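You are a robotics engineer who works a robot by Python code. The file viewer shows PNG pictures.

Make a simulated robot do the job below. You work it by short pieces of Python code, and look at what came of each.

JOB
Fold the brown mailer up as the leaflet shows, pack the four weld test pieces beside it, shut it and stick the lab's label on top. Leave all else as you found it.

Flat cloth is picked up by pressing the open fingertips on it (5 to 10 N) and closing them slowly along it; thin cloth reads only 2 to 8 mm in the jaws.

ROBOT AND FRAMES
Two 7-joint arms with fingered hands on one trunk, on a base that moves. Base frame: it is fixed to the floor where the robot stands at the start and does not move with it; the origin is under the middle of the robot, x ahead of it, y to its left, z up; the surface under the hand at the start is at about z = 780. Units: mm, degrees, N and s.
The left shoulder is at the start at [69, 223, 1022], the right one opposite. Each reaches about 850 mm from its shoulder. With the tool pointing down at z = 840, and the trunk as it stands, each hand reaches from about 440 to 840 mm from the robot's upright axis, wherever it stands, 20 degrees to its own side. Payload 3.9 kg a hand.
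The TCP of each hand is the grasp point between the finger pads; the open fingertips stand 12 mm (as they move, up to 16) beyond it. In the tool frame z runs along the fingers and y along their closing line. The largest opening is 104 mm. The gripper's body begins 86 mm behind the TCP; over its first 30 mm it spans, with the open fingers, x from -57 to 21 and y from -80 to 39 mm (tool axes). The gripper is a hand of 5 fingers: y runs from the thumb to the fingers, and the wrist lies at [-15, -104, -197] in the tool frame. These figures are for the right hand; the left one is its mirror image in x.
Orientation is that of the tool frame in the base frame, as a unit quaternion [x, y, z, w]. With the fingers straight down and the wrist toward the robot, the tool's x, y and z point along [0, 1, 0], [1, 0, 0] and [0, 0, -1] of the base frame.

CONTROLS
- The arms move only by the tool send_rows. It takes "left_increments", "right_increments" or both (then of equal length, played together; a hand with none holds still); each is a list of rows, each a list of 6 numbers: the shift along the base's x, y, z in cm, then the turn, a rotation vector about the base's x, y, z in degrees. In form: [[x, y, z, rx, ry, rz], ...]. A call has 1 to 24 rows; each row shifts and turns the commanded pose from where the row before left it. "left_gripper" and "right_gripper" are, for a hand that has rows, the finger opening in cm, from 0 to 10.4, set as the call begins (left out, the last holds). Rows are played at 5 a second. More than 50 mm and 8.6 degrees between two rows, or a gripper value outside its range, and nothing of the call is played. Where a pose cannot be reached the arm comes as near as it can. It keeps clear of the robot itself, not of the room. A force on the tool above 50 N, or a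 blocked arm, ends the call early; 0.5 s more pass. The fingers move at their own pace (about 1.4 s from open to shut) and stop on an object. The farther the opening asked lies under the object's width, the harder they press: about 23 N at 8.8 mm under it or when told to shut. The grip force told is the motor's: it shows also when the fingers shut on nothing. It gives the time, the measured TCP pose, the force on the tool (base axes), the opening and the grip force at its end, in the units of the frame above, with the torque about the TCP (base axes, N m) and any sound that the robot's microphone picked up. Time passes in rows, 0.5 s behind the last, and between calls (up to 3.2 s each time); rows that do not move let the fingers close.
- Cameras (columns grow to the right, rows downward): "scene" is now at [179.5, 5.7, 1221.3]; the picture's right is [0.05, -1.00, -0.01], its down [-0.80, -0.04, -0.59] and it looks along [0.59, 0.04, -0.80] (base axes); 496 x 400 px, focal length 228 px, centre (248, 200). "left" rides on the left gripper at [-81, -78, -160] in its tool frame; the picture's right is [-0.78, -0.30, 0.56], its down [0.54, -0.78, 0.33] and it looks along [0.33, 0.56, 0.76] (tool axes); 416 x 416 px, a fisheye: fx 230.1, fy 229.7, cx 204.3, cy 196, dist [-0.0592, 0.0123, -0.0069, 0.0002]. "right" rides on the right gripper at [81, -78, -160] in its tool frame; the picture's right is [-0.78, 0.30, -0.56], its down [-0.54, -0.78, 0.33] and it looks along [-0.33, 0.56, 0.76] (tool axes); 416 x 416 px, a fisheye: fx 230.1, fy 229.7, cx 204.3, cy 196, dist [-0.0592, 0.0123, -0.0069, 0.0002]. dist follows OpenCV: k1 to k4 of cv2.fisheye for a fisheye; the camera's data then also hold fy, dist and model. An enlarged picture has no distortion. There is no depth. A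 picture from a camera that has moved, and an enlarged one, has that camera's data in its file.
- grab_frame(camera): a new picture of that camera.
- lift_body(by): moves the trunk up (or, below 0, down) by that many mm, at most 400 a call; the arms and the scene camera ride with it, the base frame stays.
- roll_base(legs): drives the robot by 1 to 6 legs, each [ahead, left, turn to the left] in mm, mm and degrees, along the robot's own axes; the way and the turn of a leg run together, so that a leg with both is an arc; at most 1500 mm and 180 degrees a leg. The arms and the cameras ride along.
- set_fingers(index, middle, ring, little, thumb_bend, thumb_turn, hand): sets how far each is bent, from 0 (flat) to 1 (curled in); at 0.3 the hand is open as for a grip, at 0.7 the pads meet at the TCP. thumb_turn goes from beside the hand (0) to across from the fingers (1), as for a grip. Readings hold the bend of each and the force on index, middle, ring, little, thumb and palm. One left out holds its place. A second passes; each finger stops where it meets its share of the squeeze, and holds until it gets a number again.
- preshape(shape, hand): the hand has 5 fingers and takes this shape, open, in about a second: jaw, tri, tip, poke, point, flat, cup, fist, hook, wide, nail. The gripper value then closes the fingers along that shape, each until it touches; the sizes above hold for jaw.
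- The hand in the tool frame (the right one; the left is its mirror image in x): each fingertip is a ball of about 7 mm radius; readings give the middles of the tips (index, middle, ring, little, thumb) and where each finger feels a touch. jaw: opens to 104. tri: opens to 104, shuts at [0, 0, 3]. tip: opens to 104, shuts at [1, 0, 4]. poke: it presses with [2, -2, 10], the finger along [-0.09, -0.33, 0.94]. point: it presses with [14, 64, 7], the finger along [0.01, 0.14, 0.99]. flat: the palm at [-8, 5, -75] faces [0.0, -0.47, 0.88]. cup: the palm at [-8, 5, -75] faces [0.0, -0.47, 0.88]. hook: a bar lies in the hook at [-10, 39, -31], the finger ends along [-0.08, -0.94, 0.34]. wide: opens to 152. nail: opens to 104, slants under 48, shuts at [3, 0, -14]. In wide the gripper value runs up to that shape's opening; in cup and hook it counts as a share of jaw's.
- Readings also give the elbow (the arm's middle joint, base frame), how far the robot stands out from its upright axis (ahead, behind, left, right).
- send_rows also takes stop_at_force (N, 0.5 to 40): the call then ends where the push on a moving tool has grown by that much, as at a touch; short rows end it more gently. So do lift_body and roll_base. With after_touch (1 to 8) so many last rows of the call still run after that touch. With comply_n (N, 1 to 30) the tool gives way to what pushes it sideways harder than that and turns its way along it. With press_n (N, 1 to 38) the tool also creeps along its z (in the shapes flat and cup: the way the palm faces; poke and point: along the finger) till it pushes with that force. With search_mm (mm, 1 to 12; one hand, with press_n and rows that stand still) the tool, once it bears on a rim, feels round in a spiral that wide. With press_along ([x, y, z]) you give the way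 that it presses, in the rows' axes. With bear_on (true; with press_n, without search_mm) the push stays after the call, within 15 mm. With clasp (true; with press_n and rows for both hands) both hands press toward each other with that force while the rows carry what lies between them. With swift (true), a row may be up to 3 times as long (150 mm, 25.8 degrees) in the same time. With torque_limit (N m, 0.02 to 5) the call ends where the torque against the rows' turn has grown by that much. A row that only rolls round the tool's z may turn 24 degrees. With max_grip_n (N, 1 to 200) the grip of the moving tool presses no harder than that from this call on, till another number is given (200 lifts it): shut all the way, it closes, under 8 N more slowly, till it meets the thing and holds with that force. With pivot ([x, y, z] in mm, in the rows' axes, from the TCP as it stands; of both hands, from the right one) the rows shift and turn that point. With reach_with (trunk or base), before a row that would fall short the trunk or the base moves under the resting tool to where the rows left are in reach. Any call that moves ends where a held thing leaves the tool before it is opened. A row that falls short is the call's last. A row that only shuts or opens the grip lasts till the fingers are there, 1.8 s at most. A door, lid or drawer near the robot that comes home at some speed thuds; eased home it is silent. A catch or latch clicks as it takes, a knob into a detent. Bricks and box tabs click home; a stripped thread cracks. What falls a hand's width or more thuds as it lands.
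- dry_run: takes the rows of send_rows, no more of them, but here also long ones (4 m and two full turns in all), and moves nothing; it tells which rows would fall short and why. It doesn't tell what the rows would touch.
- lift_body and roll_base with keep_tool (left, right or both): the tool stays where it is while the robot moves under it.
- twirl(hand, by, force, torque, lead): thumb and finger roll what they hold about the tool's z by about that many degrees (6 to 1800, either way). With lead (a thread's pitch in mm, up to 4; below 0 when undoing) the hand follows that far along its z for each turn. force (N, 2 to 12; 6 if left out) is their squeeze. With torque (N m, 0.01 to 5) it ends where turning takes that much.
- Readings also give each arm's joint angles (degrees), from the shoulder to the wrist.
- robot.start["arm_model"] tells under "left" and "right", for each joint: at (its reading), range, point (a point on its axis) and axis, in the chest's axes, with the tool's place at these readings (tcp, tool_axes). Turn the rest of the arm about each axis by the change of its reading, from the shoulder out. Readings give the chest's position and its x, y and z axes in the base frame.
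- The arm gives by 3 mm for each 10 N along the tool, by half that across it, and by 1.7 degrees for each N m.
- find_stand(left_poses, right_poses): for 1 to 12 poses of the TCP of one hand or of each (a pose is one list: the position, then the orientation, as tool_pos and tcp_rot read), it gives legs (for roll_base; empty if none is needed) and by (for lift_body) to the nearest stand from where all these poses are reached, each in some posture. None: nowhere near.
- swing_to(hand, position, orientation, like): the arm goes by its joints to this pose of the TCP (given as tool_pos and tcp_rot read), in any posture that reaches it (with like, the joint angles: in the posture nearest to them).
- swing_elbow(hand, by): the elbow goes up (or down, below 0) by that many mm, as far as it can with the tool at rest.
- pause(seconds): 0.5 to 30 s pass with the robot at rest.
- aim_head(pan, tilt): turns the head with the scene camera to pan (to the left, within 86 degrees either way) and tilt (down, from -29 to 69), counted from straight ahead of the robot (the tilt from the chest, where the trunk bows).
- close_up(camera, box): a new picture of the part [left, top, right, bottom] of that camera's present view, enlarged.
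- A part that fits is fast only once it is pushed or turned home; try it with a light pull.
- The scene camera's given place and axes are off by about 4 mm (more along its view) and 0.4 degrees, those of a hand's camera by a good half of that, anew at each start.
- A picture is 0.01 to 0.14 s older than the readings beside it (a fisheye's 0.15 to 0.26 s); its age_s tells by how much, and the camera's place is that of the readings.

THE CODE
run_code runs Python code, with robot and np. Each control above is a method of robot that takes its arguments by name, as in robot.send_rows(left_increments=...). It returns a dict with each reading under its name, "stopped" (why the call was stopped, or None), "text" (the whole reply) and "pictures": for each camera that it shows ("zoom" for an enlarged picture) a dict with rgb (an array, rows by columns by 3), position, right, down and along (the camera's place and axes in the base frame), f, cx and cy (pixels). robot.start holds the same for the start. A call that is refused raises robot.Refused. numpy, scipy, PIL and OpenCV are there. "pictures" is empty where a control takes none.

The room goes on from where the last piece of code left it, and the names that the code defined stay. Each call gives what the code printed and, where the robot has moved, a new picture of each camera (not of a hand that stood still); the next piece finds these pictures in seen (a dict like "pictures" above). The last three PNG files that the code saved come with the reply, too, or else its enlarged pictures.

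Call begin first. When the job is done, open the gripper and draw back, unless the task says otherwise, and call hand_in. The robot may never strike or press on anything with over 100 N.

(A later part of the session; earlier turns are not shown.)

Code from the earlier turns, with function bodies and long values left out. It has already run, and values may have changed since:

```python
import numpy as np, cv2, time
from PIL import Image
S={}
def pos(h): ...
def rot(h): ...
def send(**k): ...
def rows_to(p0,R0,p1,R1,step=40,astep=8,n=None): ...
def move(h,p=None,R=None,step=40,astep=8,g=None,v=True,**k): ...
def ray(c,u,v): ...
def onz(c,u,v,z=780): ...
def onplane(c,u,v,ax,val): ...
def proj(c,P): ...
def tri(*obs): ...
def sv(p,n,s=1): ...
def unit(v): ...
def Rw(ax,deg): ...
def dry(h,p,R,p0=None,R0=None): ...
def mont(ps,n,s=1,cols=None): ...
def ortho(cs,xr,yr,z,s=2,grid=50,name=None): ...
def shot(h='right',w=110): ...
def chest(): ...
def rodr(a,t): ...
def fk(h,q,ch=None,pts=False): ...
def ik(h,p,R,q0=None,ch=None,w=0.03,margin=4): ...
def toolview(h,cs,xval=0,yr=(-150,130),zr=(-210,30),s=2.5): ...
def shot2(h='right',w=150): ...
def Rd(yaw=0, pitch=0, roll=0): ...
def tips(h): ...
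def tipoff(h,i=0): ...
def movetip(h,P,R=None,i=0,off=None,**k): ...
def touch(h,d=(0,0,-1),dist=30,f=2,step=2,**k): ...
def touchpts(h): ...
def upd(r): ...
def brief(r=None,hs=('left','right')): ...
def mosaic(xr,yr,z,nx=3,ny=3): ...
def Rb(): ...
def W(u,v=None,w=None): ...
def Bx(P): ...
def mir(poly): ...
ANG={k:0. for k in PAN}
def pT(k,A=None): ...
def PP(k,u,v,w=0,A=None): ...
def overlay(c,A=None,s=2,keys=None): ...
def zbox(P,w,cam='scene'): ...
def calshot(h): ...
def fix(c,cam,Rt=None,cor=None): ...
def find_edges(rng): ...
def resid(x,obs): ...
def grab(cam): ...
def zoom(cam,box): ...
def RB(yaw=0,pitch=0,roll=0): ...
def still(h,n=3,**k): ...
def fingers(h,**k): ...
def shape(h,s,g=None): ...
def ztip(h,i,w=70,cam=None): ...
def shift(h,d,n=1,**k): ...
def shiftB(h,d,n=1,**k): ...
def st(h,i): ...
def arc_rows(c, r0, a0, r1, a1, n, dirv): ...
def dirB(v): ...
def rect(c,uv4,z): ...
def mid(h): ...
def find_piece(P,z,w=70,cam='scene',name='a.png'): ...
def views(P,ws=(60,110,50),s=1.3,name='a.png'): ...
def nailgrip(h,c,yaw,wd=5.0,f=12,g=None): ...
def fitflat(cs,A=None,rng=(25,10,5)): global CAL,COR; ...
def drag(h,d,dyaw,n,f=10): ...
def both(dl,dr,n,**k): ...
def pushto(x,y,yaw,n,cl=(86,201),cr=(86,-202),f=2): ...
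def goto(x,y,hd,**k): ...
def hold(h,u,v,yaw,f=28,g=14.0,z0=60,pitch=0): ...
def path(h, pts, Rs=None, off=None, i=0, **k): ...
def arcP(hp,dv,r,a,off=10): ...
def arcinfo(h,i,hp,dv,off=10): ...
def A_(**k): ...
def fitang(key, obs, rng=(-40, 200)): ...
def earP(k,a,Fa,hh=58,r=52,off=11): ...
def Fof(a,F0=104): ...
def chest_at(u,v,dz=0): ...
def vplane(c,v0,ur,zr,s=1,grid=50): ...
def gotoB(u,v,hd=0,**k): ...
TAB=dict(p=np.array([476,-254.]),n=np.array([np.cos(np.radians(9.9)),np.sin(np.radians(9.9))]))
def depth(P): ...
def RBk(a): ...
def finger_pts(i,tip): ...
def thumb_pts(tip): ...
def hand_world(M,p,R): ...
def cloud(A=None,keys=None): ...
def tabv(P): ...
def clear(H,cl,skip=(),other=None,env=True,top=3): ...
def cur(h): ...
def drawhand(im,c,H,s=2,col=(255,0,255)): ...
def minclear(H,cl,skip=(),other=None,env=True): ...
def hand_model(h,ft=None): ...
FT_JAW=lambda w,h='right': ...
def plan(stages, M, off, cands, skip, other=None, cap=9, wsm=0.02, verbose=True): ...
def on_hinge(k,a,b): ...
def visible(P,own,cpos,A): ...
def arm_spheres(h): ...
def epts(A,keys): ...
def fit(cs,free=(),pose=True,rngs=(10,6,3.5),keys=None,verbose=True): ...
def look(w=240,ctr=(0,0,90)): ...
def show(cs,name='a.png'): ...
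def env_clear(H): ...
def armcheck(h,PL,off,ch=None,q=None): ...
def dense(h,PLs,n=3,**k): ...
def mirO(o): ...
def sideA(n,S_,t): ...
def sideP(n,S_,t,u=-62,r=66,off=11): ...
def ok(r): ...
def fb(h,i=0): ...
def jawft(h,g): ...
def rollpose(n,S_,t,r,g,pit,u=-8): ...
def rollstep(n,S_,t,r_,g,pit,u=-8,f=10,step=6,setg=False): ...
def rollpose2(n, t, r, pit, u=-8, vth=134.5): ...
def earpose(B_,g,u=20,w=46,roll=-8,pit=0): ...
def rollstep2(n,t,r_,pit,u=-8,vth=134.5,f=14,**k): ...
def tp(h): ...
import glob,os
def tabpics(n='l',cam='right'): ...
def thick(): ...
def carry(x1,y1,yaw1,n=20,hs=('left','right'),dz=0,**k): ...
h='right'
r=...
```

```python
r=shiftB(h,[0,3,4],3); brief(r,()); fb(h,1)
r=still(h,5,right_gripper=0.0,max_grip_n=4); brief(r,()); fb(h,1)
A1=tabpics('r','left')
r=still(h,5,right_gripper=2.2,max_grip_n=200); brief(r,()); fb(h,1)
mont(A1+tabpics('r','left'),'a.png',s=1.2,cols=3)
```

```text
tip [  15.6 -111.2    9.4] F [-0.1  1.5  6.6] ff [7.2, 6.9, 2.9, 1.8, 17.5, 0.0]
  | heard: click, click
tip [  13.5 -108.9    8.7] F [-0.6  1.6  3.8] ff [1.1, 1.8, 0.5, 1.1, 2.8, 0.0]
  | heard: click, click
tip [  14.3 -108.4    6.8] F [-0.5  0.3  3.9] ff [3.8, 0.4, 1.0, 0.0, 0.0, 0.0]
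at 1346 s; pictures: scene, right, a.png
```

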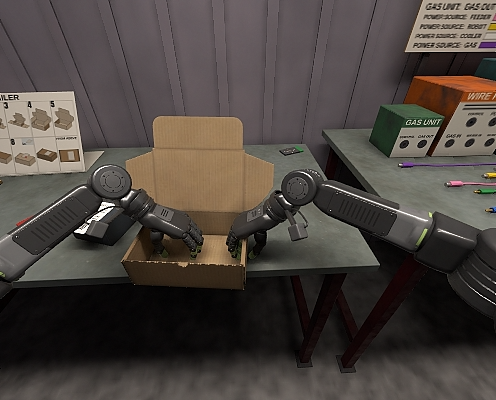

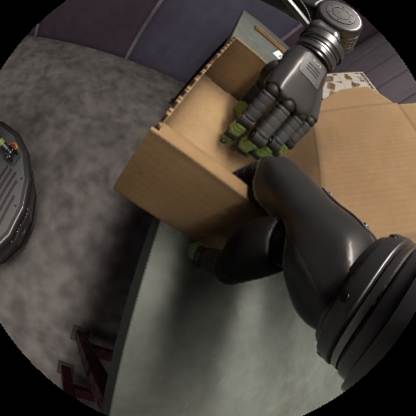

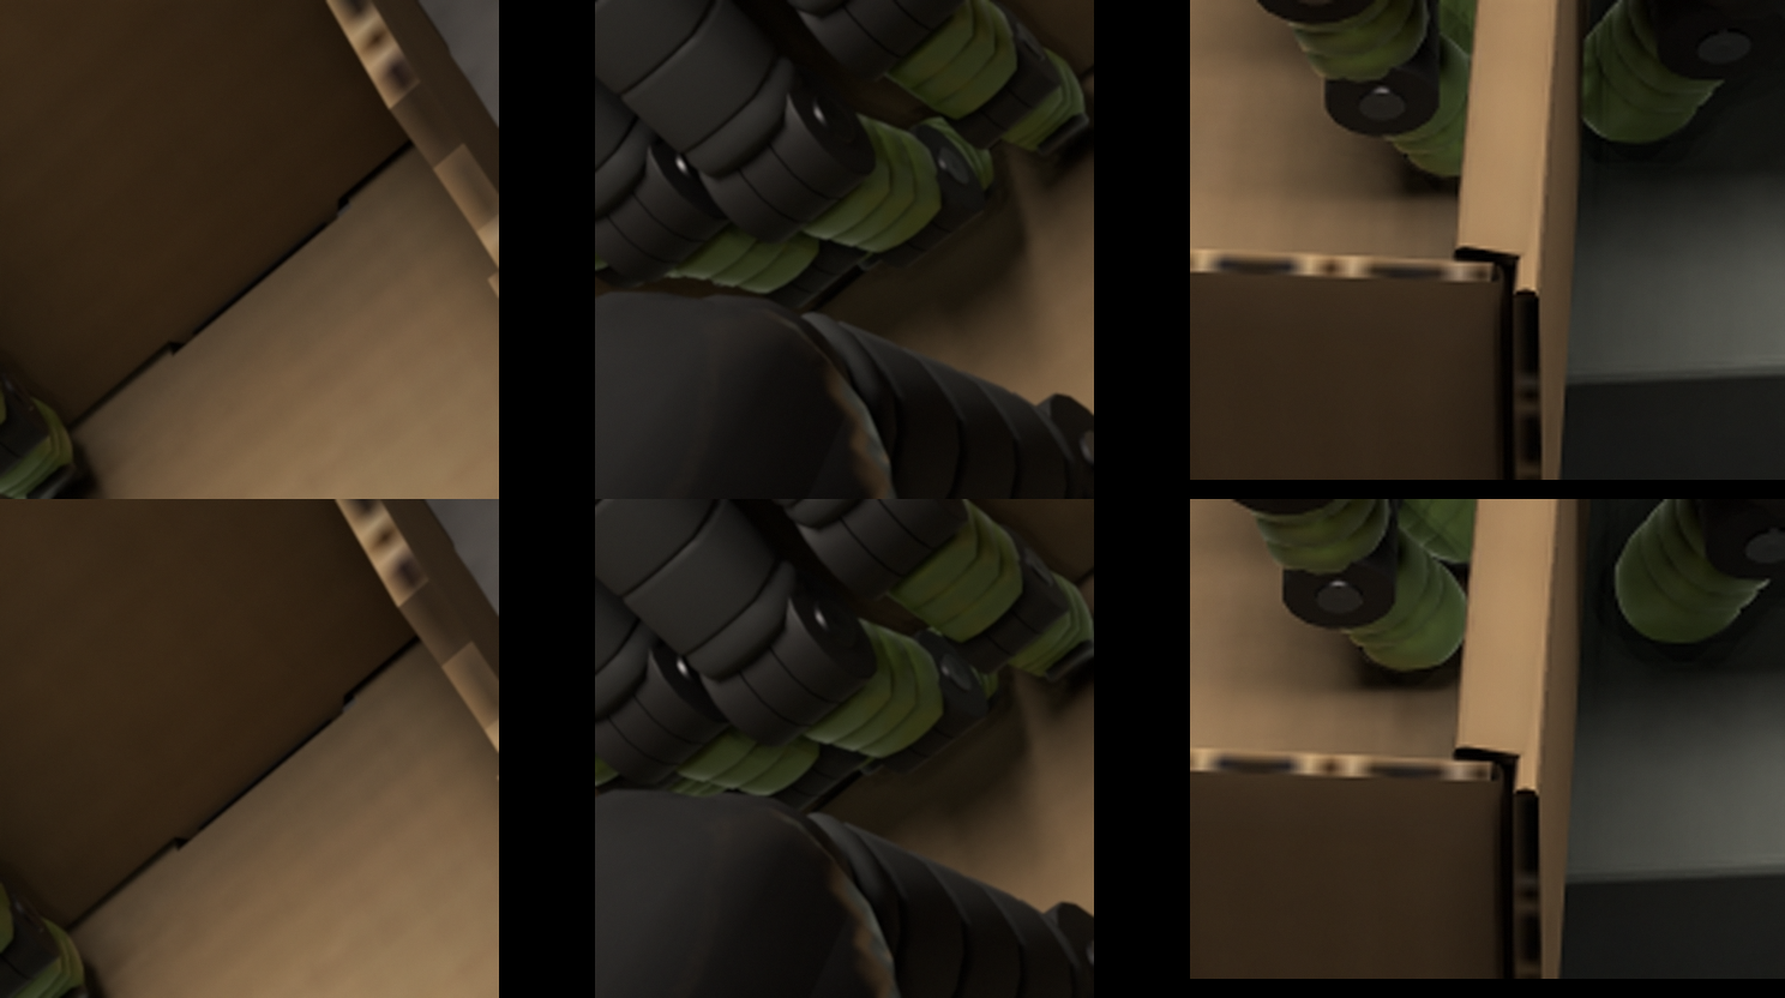

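```python
h='right'
still(h,3,right_gripper=4.0); ok(shiftB(h,[0,0,125],6)); still(h,5,right_gripper=9.0)
for _ in range(4): fingers(h,index=.97,middle=.97,ring=.97,little=.97)
ft=np.array(S['right_fingertips']); print(ft); fit(look(),['B','F','Sr'])
R=RB(90,-4,0); offK2=np.array([-2,8,-36.]); M=hand_model(h,ft)
ANG.update(Sr=90,Rr=85,Ir=95); print(clear(hand_world(M,W(5,-117,90)-R.apply(offK2),R),cloud(),other=cur('left'),top=6))
ok(movetip(h,W(5,-117,100),R,off=offK2,v=False,step=15))
r=touch(h,dist=16,f=2,step=1); print(tp(h),S['right_force'])
for k in range(8):
    r=shiftB(h,[0,0,-2],2); brief(r,()); print(tp(h)[:3],Rb().inv().apply(S['right_force']).round(1))
    if S['right_force'][2]>26: break
mont(tabpics('r','left'),'a.png',s=1.3)
```

```text
[[  4.6 -10.  -53.6]
 [ -9.2 -10.6 -53.3]
 [-23.9 -13.9 -59.3]
 [-33.8 -14.8 -56.6]
 [ -0.5 -52.7   2.9]]
n 329 med 0.58 {'x': 441.9, 'y': 191.8, 'yaw': 4.2, 'z': 783.3} {'B': 86.8, 'F': 90.9, 'Sr': 89.8}
[('m2-Rr', -0.7), ('r1-Rr', 0.2), ('i2-Rr', 0.3), ('r2-Rr', 1.2), ('m2-Ir', 1.8), ('i1-Ir', 2.6)]
[None, [12.7, -119.3, 83.1], None, None, None] [-0.4, 0.1, 1.9]
[None, [15.0, -117.4, 80.6], None] [0.7 1.6 4.2]
[None, [13.7, -117.0, 81.2], None] [0.7 0.4 6.3]
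[None, [14.7, -118.8, 82.0], None] [0.1 0.9 8.5]
[None, [15.2, -117.3, 81.3], None] [ 0.7  0.6 12.2]
[None, [14.2, -117.7, 82.5], None] [ 0.1  2.4 13.5]
[None, [12.2, -117.3, 81.0], None] [ 2.6  3.1 16.1]
[None, [15.6, -117.8, 79.5], None] [-0.8  0.7 18. ]
[None, [14.9, -116.7, 80.5], None] [ 0.8  3.  20.7]
at 1370 s; pictures: scene, right, a.png
```

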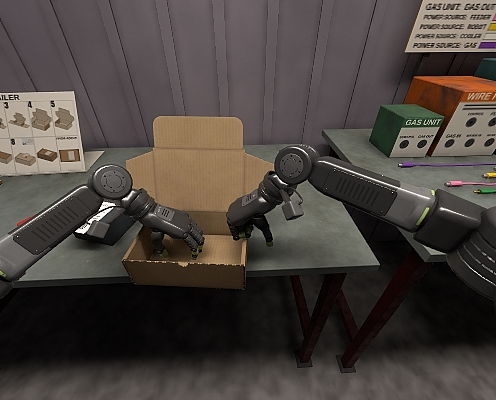

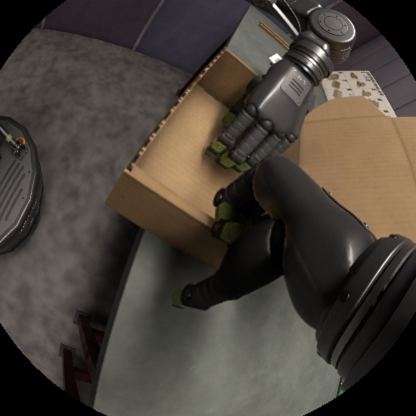

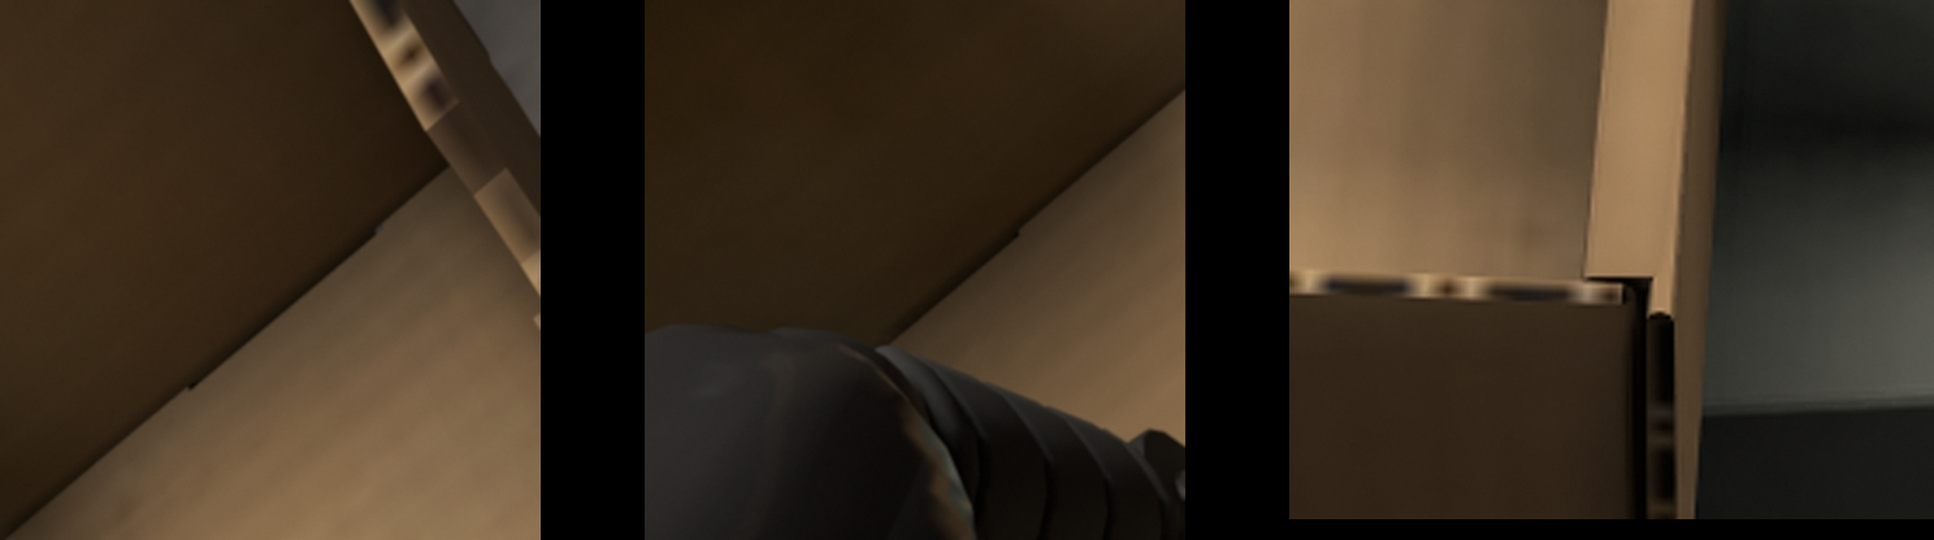

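```python
shiftB(h,[0,0,-3],2); r=upd(robot.pause(seconds=6)); brief(r,()); print(S['right_force'])
r=shiftB(h,[0,0,45],10); brief(r,()); r=upd(robot.pause(seconds=2)); brief(r,())
ok(shiftB(h,[0,0,20],2)); shape(h,'jaw',4.0)
A1=tabpics('r','left'); A2=tabpics('l','right'); mont(A1+A2,'a.png',s=1.2,cols=3)
```

```text
[1.3, 2.2, 24.7]
at 1387 s; pictures: scene, right, a.png
```

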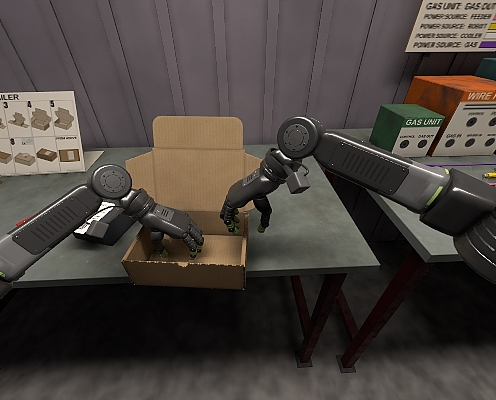

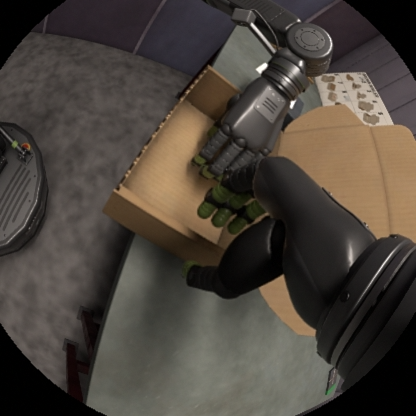

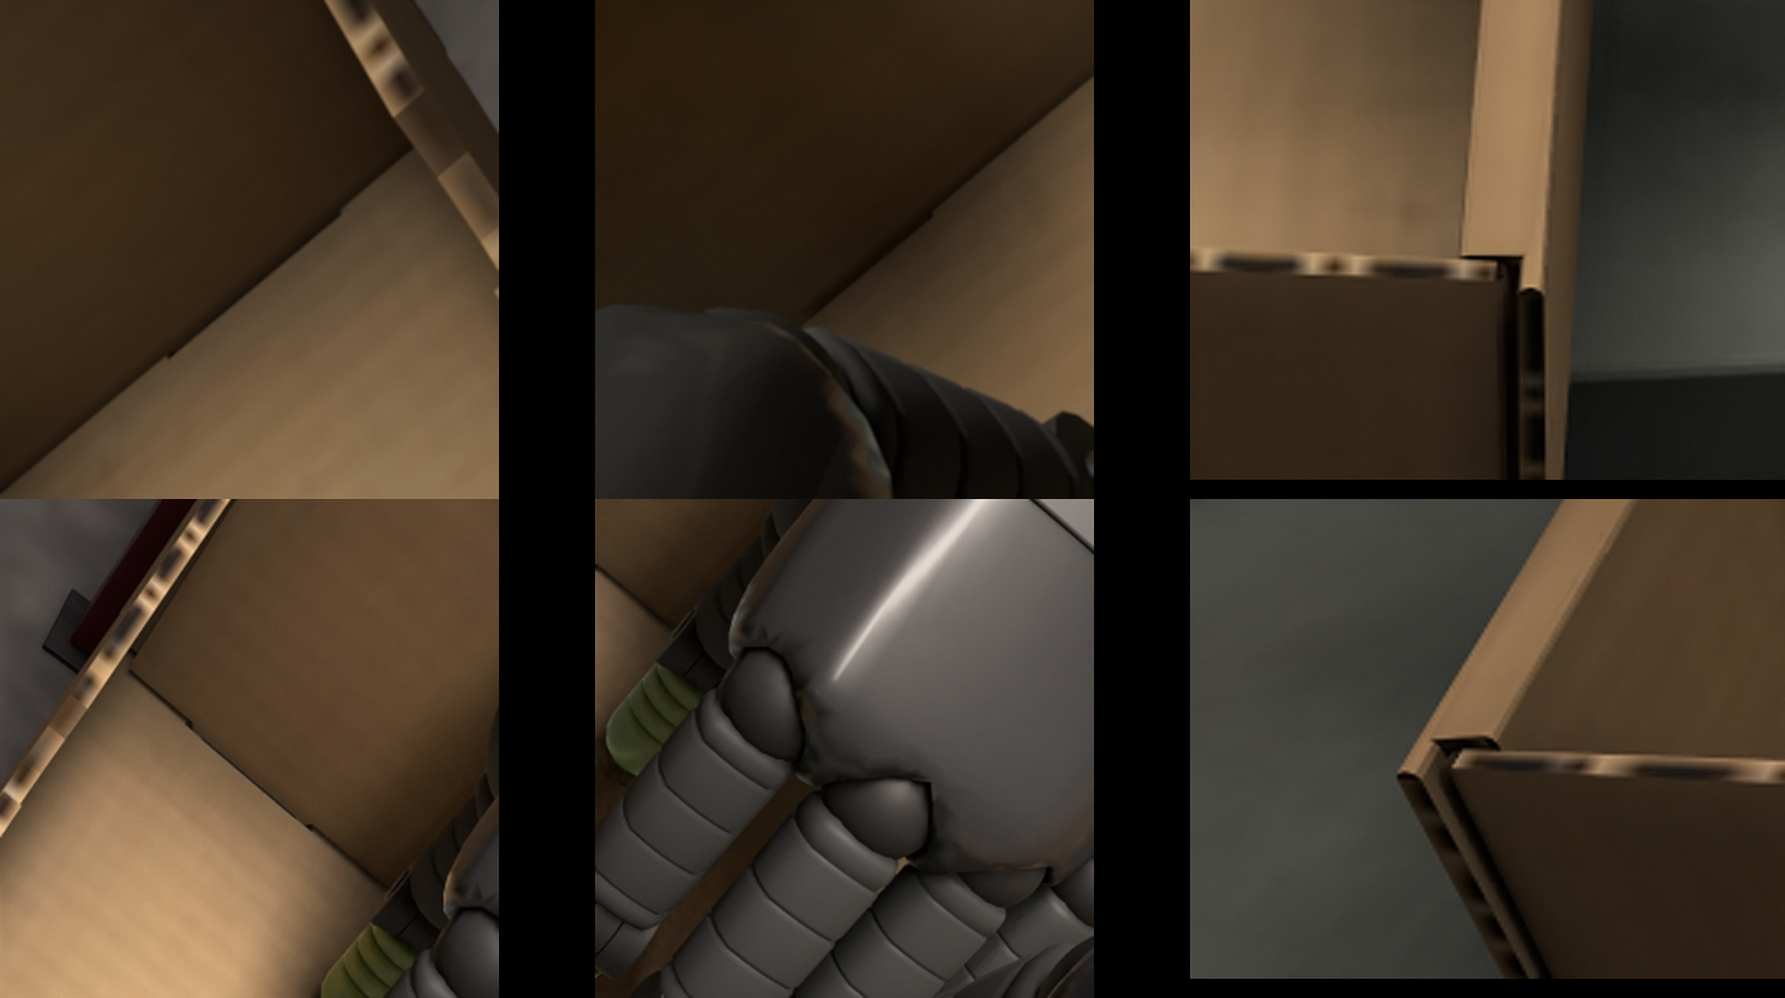

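```python
ANG.update(Sr=90,Rr=90,Ir=90,Sl=90,Rl=90,Il=90)
def bench(d,t): return TAB['p']+d*TAB['n']+t*np.array([-TAB['n'][1],TAB['n'][0]])
def wallgrip(hs=('left','right'),u=0,w=50,f=12):
    for h in hs:
        s=1 if h=='left' else -1
        ok(move(h,W(u,s*120,112),RB(-90*s,0),g=4.0,v=False)); ok(move(h,W(u,s*120,w),RB(-90*s,0),step=15,v=False))
    k={}
    for h in hs: k[h+'_increments']=[[0.]*6]*6; k[h+'_gripper']=0.
    r=send(**k,max_grip_n=f); brief(r,())
ok(move('right',W(0,-120,50),RB(90,0),step=15,v=False))
ok(shiftB('left',[0,0,105],5))
wallgrip(('left',)); still('right',6,right_gripper=0.,max_grip_n=12)
x,y=bench(135,385); print(x,y); carry(x,y,9.9,n=20)
r=send(left_increments=[[0.]*6]*4,right_increments=[[0.]*6]*4,left_gripper=4.,right_gripper=4.,max_grip_n=200)
both([0,0,75],[0,0,75],5)
cs=look(); fit(cs,[],rngs=(15,8)); fit(cs,['B','L','F']); show(cs)
```

```text
542.7970554233218 148.47751910730824
left pos [521.9 265.2 833.8] tip [519.  259.2 829.5] F [0.5, -2.6, 0.3] gap 3.0 ff [9.2, 1.6, 1.5, 1.4, 11.3, 0.0] J [92, 27, -60, 48, 100, -89, -68] touch [array([518.7, 262.4, 830.2]), array([531.8, 265.7, 830.5]), array([549.5, 267.9, 833.7]), array([563.9, 270.7, 844.9]), array([520.7, 271.5, 830.4])]
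right pos [564.5  32.  832.7] tip [556.8  39.4 828.8] F [-1.7, 2.0, 0.4] gap 6.1 ff [7.3, 2.7, 1.9, 0.6, 9.8, 0.1] J [99, 11, -75, 36, 111, -82, -69] touch [array([557.7,  36. , 829.3]), array([573.8,  38.5, 827.9]), array([590.3,  42. , 832.8]), array([606.5,  44.1, 844.7]), array([564.4,  26.9, 830.7])]
n 392 med 1.61 {'x': 546.6, 'y': 150.8, 'yaw': 10.5, 'z': 783.3} {}
n 383 med 0.63 {'x': 547.8, 'y': 151.1, 'yaw': 10.5, 'z': 783.3} {'B': 87.7, 'L': -20.0, 'F': 90.3}
at 1407 s; pictures: scene, right, left, a.png
```

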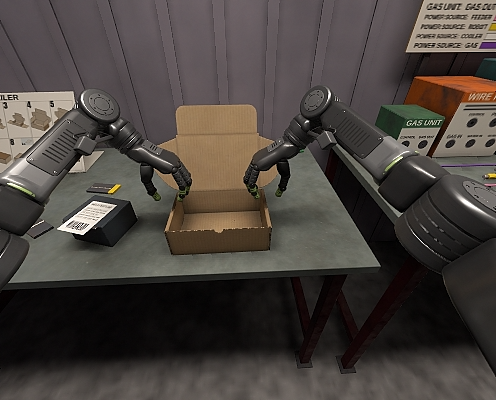

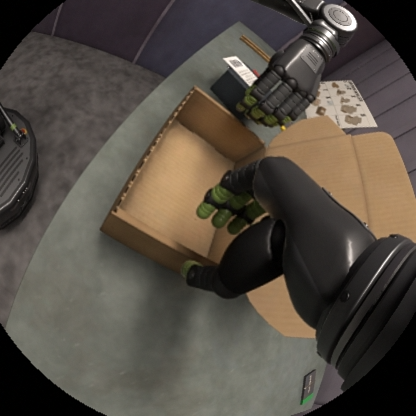

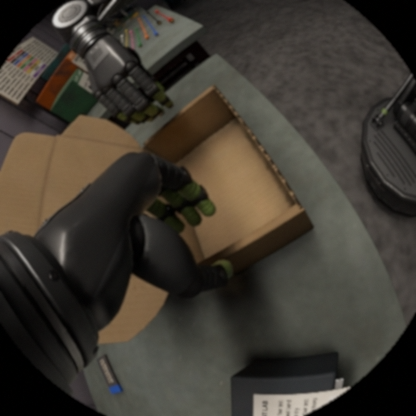

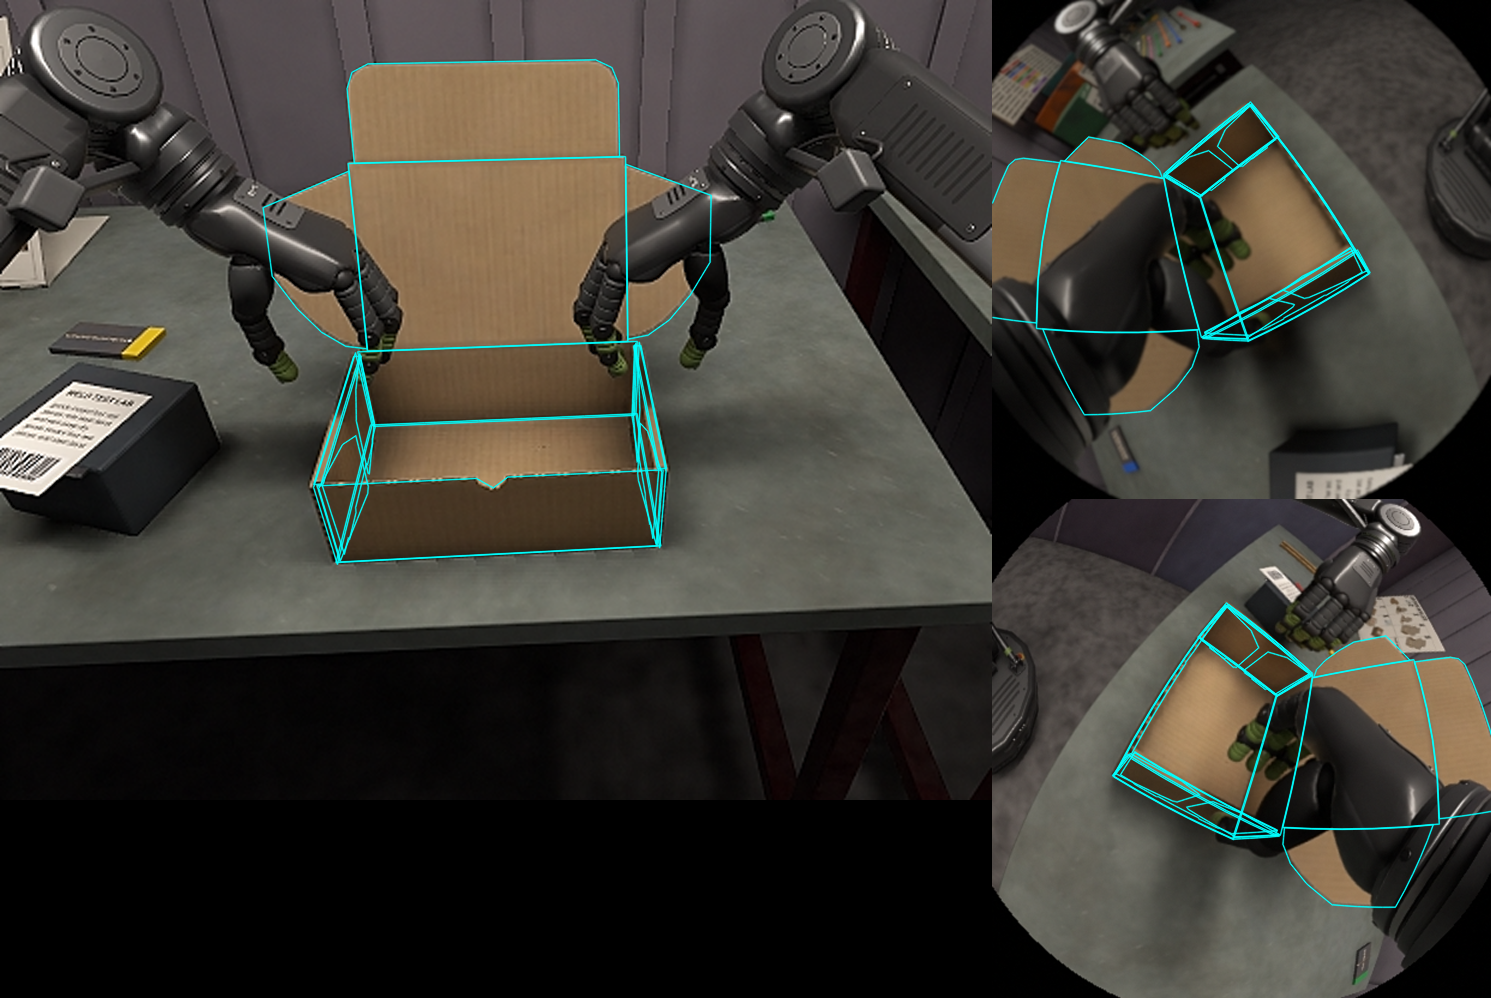

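```python
gotoB(-550,0,0,keep_tool='both')
h='left'; ok(shiftB(h,[0,0,15],1)); still(h,5,left_gripper=9.0)
for _ in range(4): fingers(h,index=.97,middle=.97,ring=.97,little=.97)
cs=look(); fit(cs,[],rngs=(15,8)); fit(cs,['B','L','F'])
R=RB(-90,-4,0); offK2l=np.array([2,8,-36.])
ok(movetip(h,W(0,117,100),R,off=offK2l,v=False,step=15))
r=touch(h,dist=16,f=2,step=1); print(tp(h),S['left_force'])
for k in range(10):
    r=shiftB(h,[0,0,-2],2); brief(r,()); print(tp(h)[:3],Rb().inv().apply(S['left_force']).round(1))
    if S['left_force'][2]>22: break
upd(robot.pause(seconds=5)); r=shiftB(h,[0,0,65],12); brief(r,()); shape(h,'jaw',4.0)
mont(tabpics('l','right'),'a.png',s=1.3)
c=zbox([750,950,930],120); sv(c,'b.png',2.5)
```

```text
base [-0.8, 57.9, 10.9]
n 378 med 1.26 {'x': 548.2, 'y': 151.5, 'yaw': 10.4, 'z': 783.3} {}
n 365 med 0.67 {'x': 548.2, 'y': 151.5, 'yaw': 10.4, 'z': 783.3} {'B': 87.9, 'L': -20.5, 'F': 90.6}
[None, [7.7, 118.3, 82.7], None, None, None] [-0.5, 0.2, 1.1]
[None, [8.1, 118.2, 80.5], None] [-0.  -1.1  3.9]
[None, [8.7, 117.5, 81.5], None] [-0.8  0.3  9. ]
[None, [8.5, 117.9, 82.6], None] [ 0.7 -0.9 10.6]
[None, [8.4, 117.1, 83.4], None] [-0.2  0.4 13.8]
[None, [8.3, 116.4, 82.2], None] [-1.7 -1.1 16.1]
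[None, [9.2, 115.2, 81.8], None] [-2.5  1.  19.9]
[None, [8.4, 115.6, 82.2], None] [-0.7 -0.1 21.8]
[None, [7.6, 117.8, 80.6], None] [ 0.5 -1.4 23.6]
at 1442 s; pictures: scene, left, a.png, b.png
```

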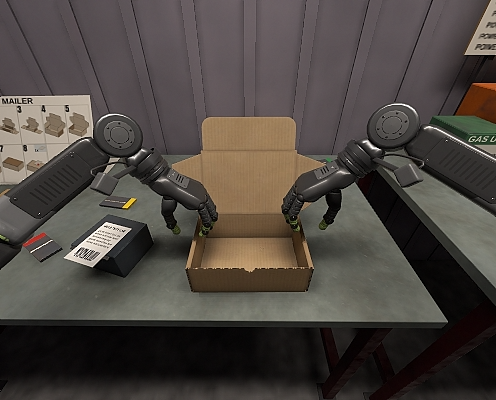

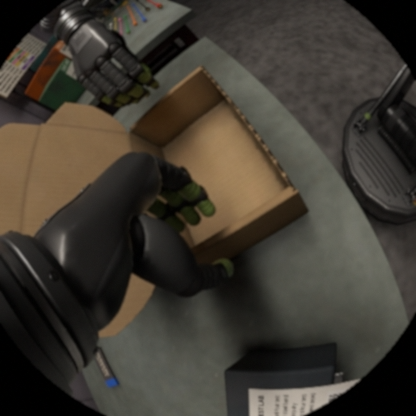

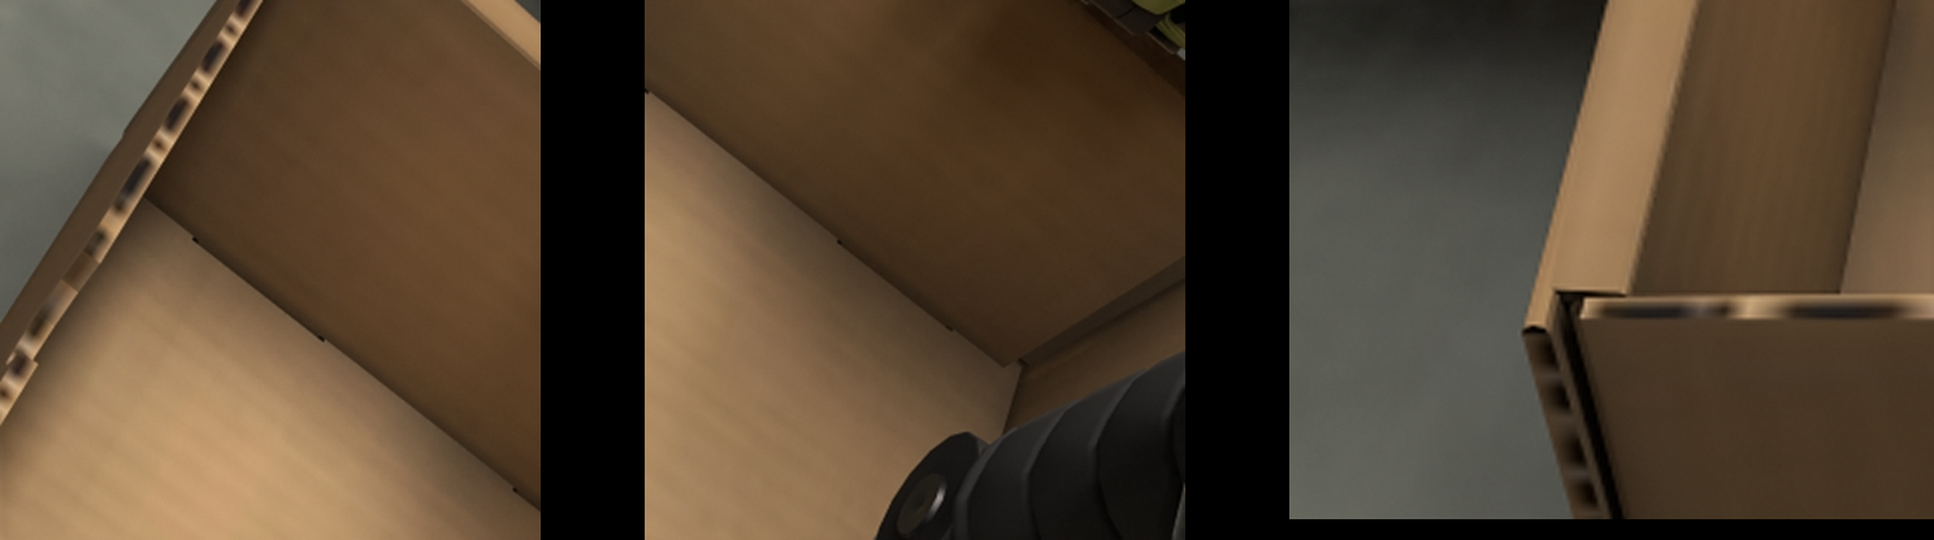

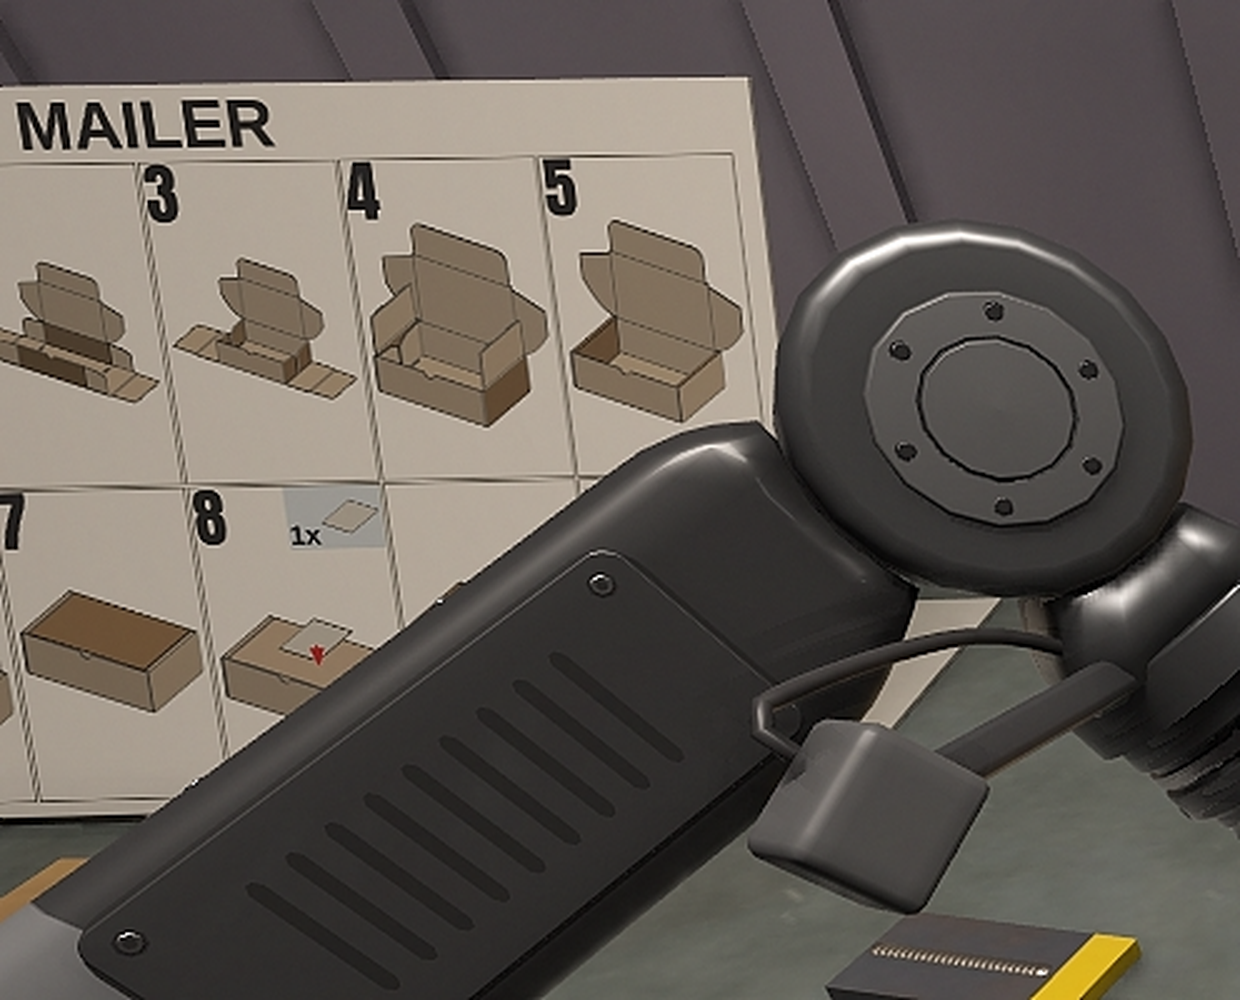

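```python
ok(move('right',W(-170,-300,170),RB(45,0),v=False)); ok(move('left',W(-190,300,190),RB(-50,0),v=False)); brief(None)
PC={'yellow':(702,612),'red':(500,705),'blue':(920,485),'green':(1092,-60)}
upd(robot.aim_head(pan=35,tilt=22)); ims=[]
for k in ('yellow','red','blue'):
    find_piece(PC[k],789,w=50,name='t.png'); ims.append(np.array(Image.open('t.png').convert('RGB')))
sv(grab('scene'),'b.png',2)
upd(robot.aim_head(pan=-10,tilt=15)); find_piece(PC['green'],789,w=50,name='t.png'); ims.append(np.array(Image.open('t.png').convert('RGB')))
mont(ims,'a.png',cols=2)
```

```text
left pos [306.5 411.5 973.5] tip [324.  389.5 969.8] F [0.3, 0.6, 0.4] gap 40.7 ff [0.0, 0.1, 0.1, 0.0, 0.1, 0.0] J [90, 88, -44, 126, 116, -80, -7] touch None
right pos [ 434.3 -172.3  953.6] tip [ 444.4 -146.6  949.7] F [0.3, -0.3, 0.3] gap 38.3 ff [0.1, 0.1, 0.0, 0.1, 0.0, 0.0] J [106, 90, -65, 126, 110, -76, -5] touch None
at 1449 s; pictures: scene, right, left, b.png, t.png, a.png
```

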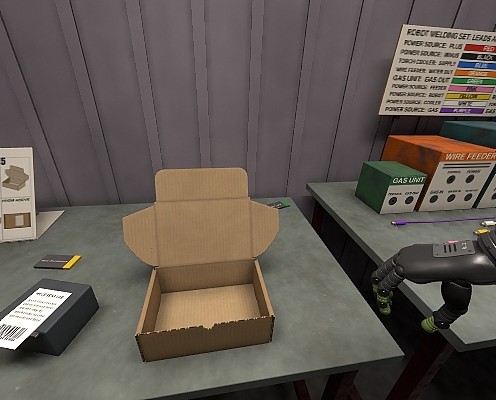

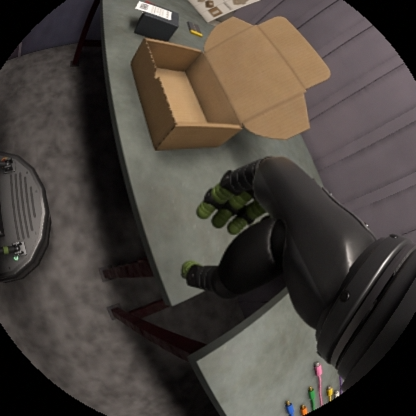

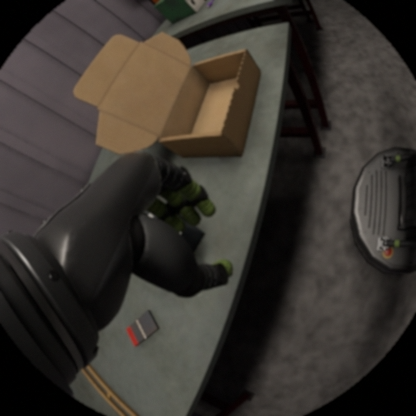

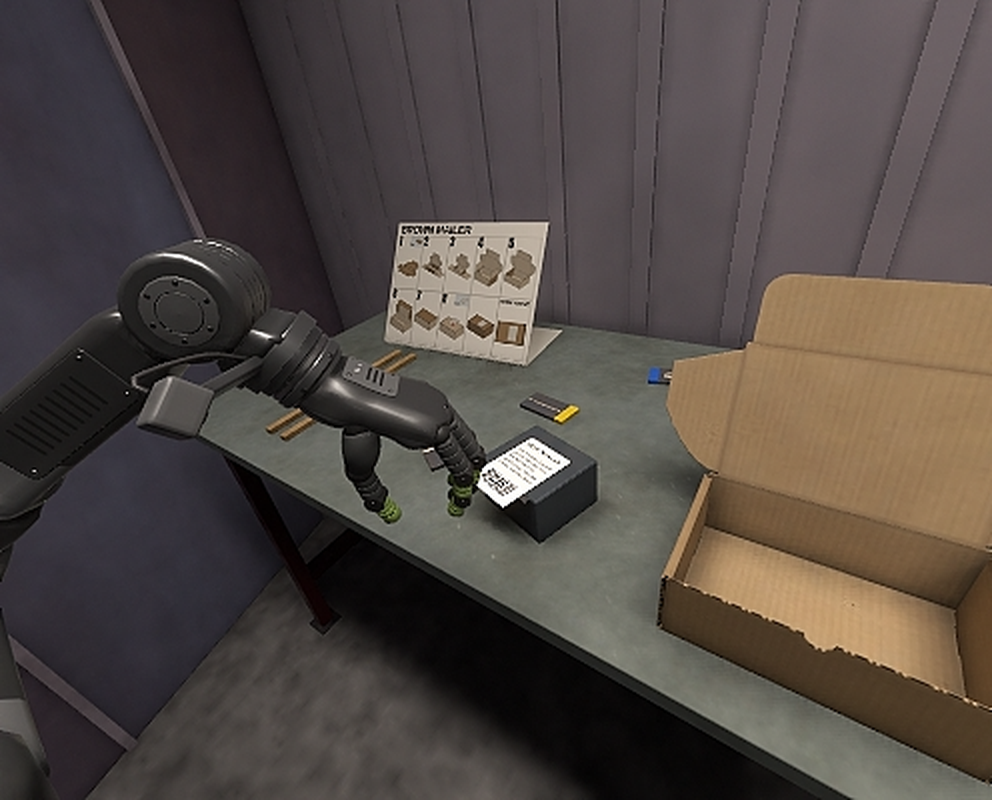

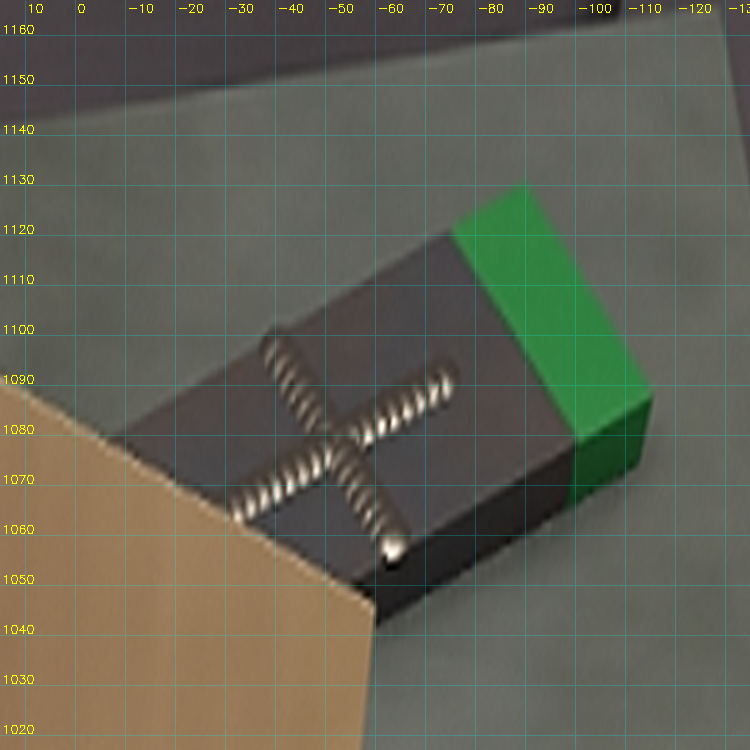

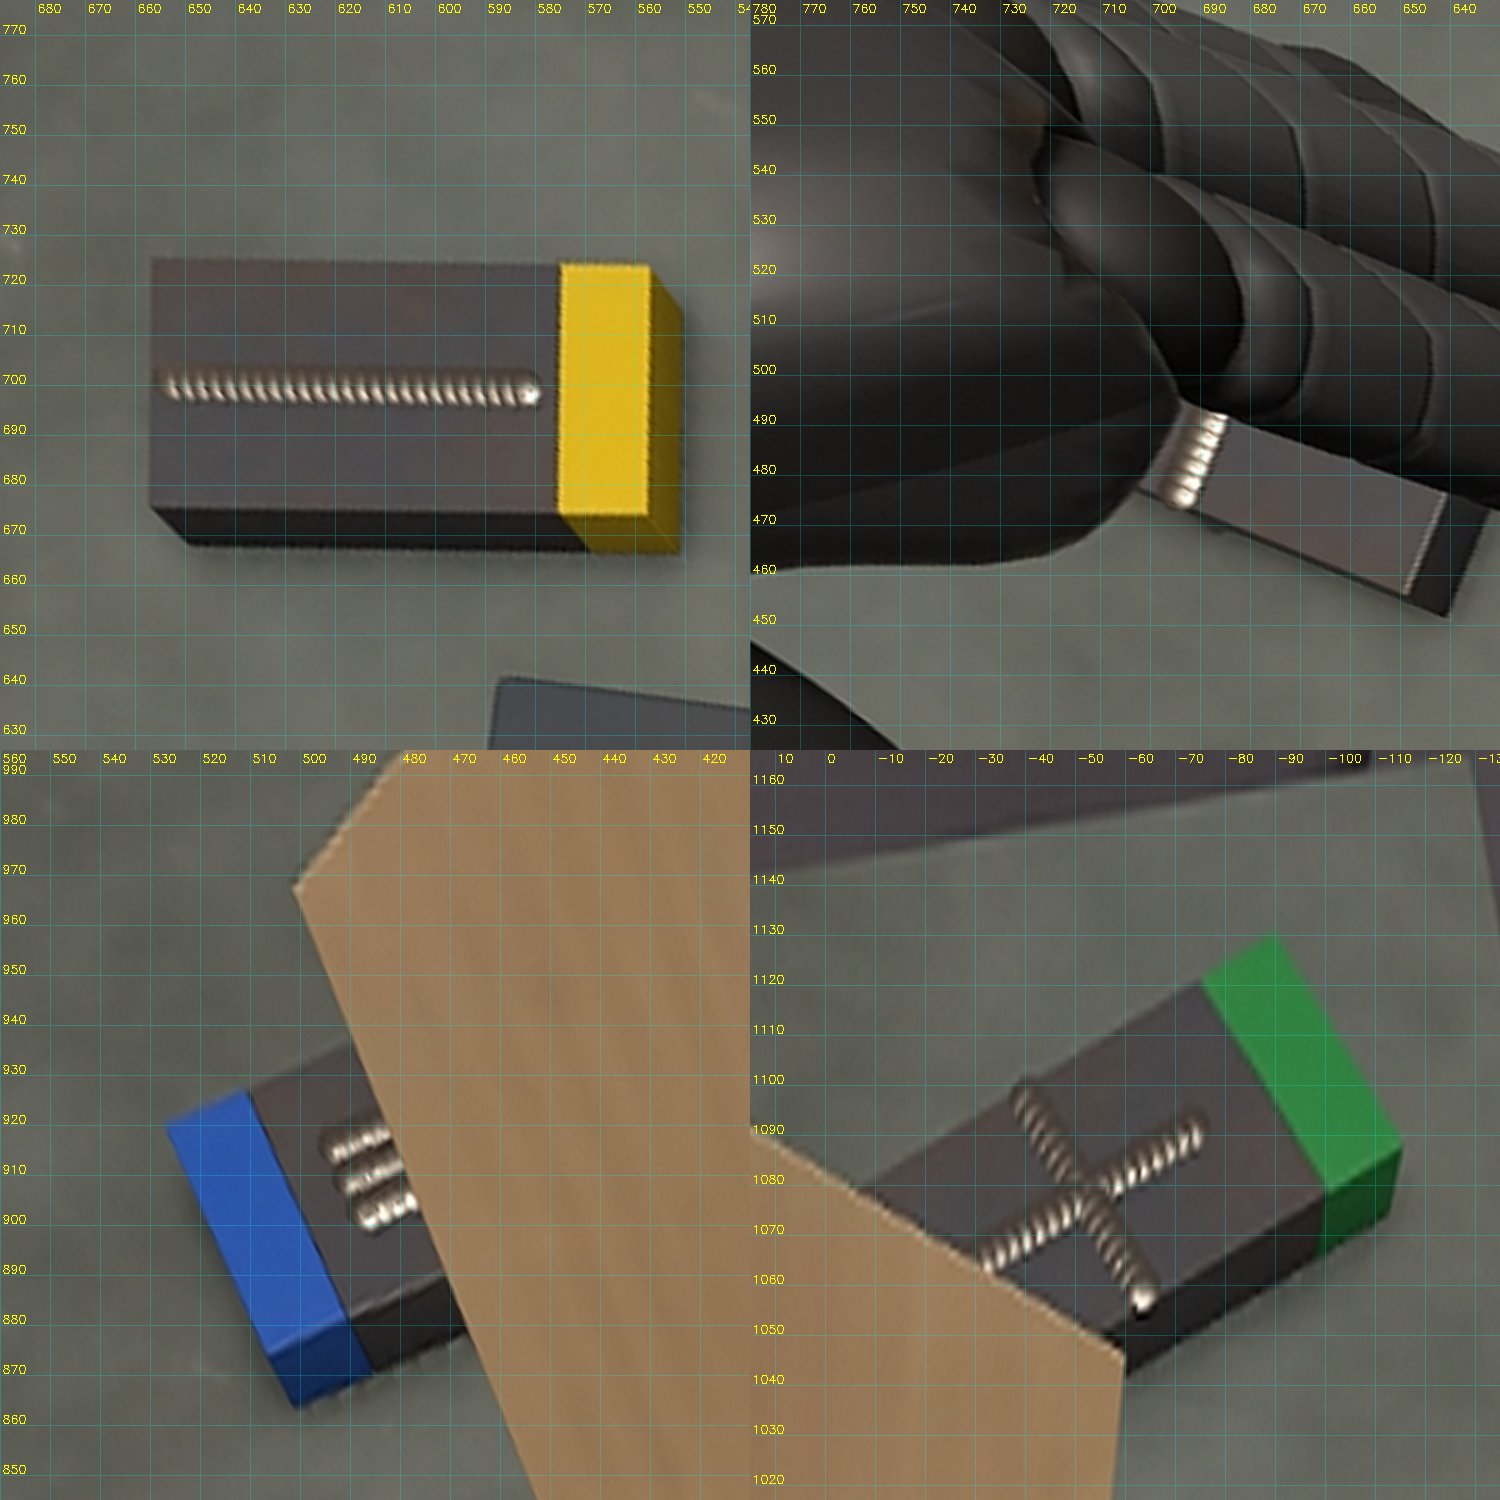

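```python
def Rob(a,l,z):
    x0,y0,h0=S['robot x, y, heading']; return Rw([0,0,1],h0).apply([a,l,0])+[x0,y0,z]
def RR(yaw=0,pitch=0,roll=0): return Rd(yaw+S['robot x, y, heading'][2],pitch,roll)
p=Rob(240,-470,980); R=RR(-15,0); print(ik('right',p,R)); r=move('right',p,R); 
r=upd(robot.swing_elbow(hand='right',by=-150)); brief(r,('right',))
ok(move('left',Rob(400,130,1000),RR(-35,0),v=False)); r=upd(robot.swing_elbow(hand='left',by=-120)); brief(r,('left',))
x,y=bench(-345,640); goto(x,y,9.9); upd(robot.aim_head(pan=20,tilt=28))
ims=[]
for k,P in (('yellow',(700,607)),('red',(496,687)),('blue',(918,471))):
    find_piece(P,788,w=55,name='t.png'); ims.append(np.array(Image.open('t.png').convert('RGB')))
mont(ims,'a.png',s=.85); os.remove('t.png')
c=zbox([750,960,900],130); sv(c,'b.png',2.5)
```

```text
(array([109.3, 127.3, -54.1, 133.4, 101.9, -88.7,  23.3]), 0.0)
right pos [ 324.  -358.1  979.1] tip [ 351.3 -353.8  975.3] F [-0.1, -0.2, -0.2] gap 38.3 ff [0.0, 0.0, 0.1, 0.0, 0.0, 0.0] J [114, 126, -57, 134, 101, -92, 24] touch None
  | right hand out of reach, approached as far as the arm can: row 1
right pos [ 323.9 -358.3  979.1] tip [ 351.2 -354.   975.3] F [0.1, 0.4, -0.6] gap 38.3 ff [0.0, 0.0, 0.1, 0.0, 0.0, 0.1] J [147, 117, -74, 133, 95, -112, 27] touch None
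  | left hand out of reach, approached as far as the arm can: row 1
left pos [ 369.3  263.  1000.7] tip [391.9 246.4 996.8] F [0.1, 0.3, -0.2] gap 40.7 ff [0.0, 0.1, 0.1, 0.1, 0.0, 0.0] J [89, 36, -30, 129, 84, -114, 43] touch None
base [29.6, 316.9, 9.7]
at 1461 s; pictures: scene, right, left, a.png, b.png
```

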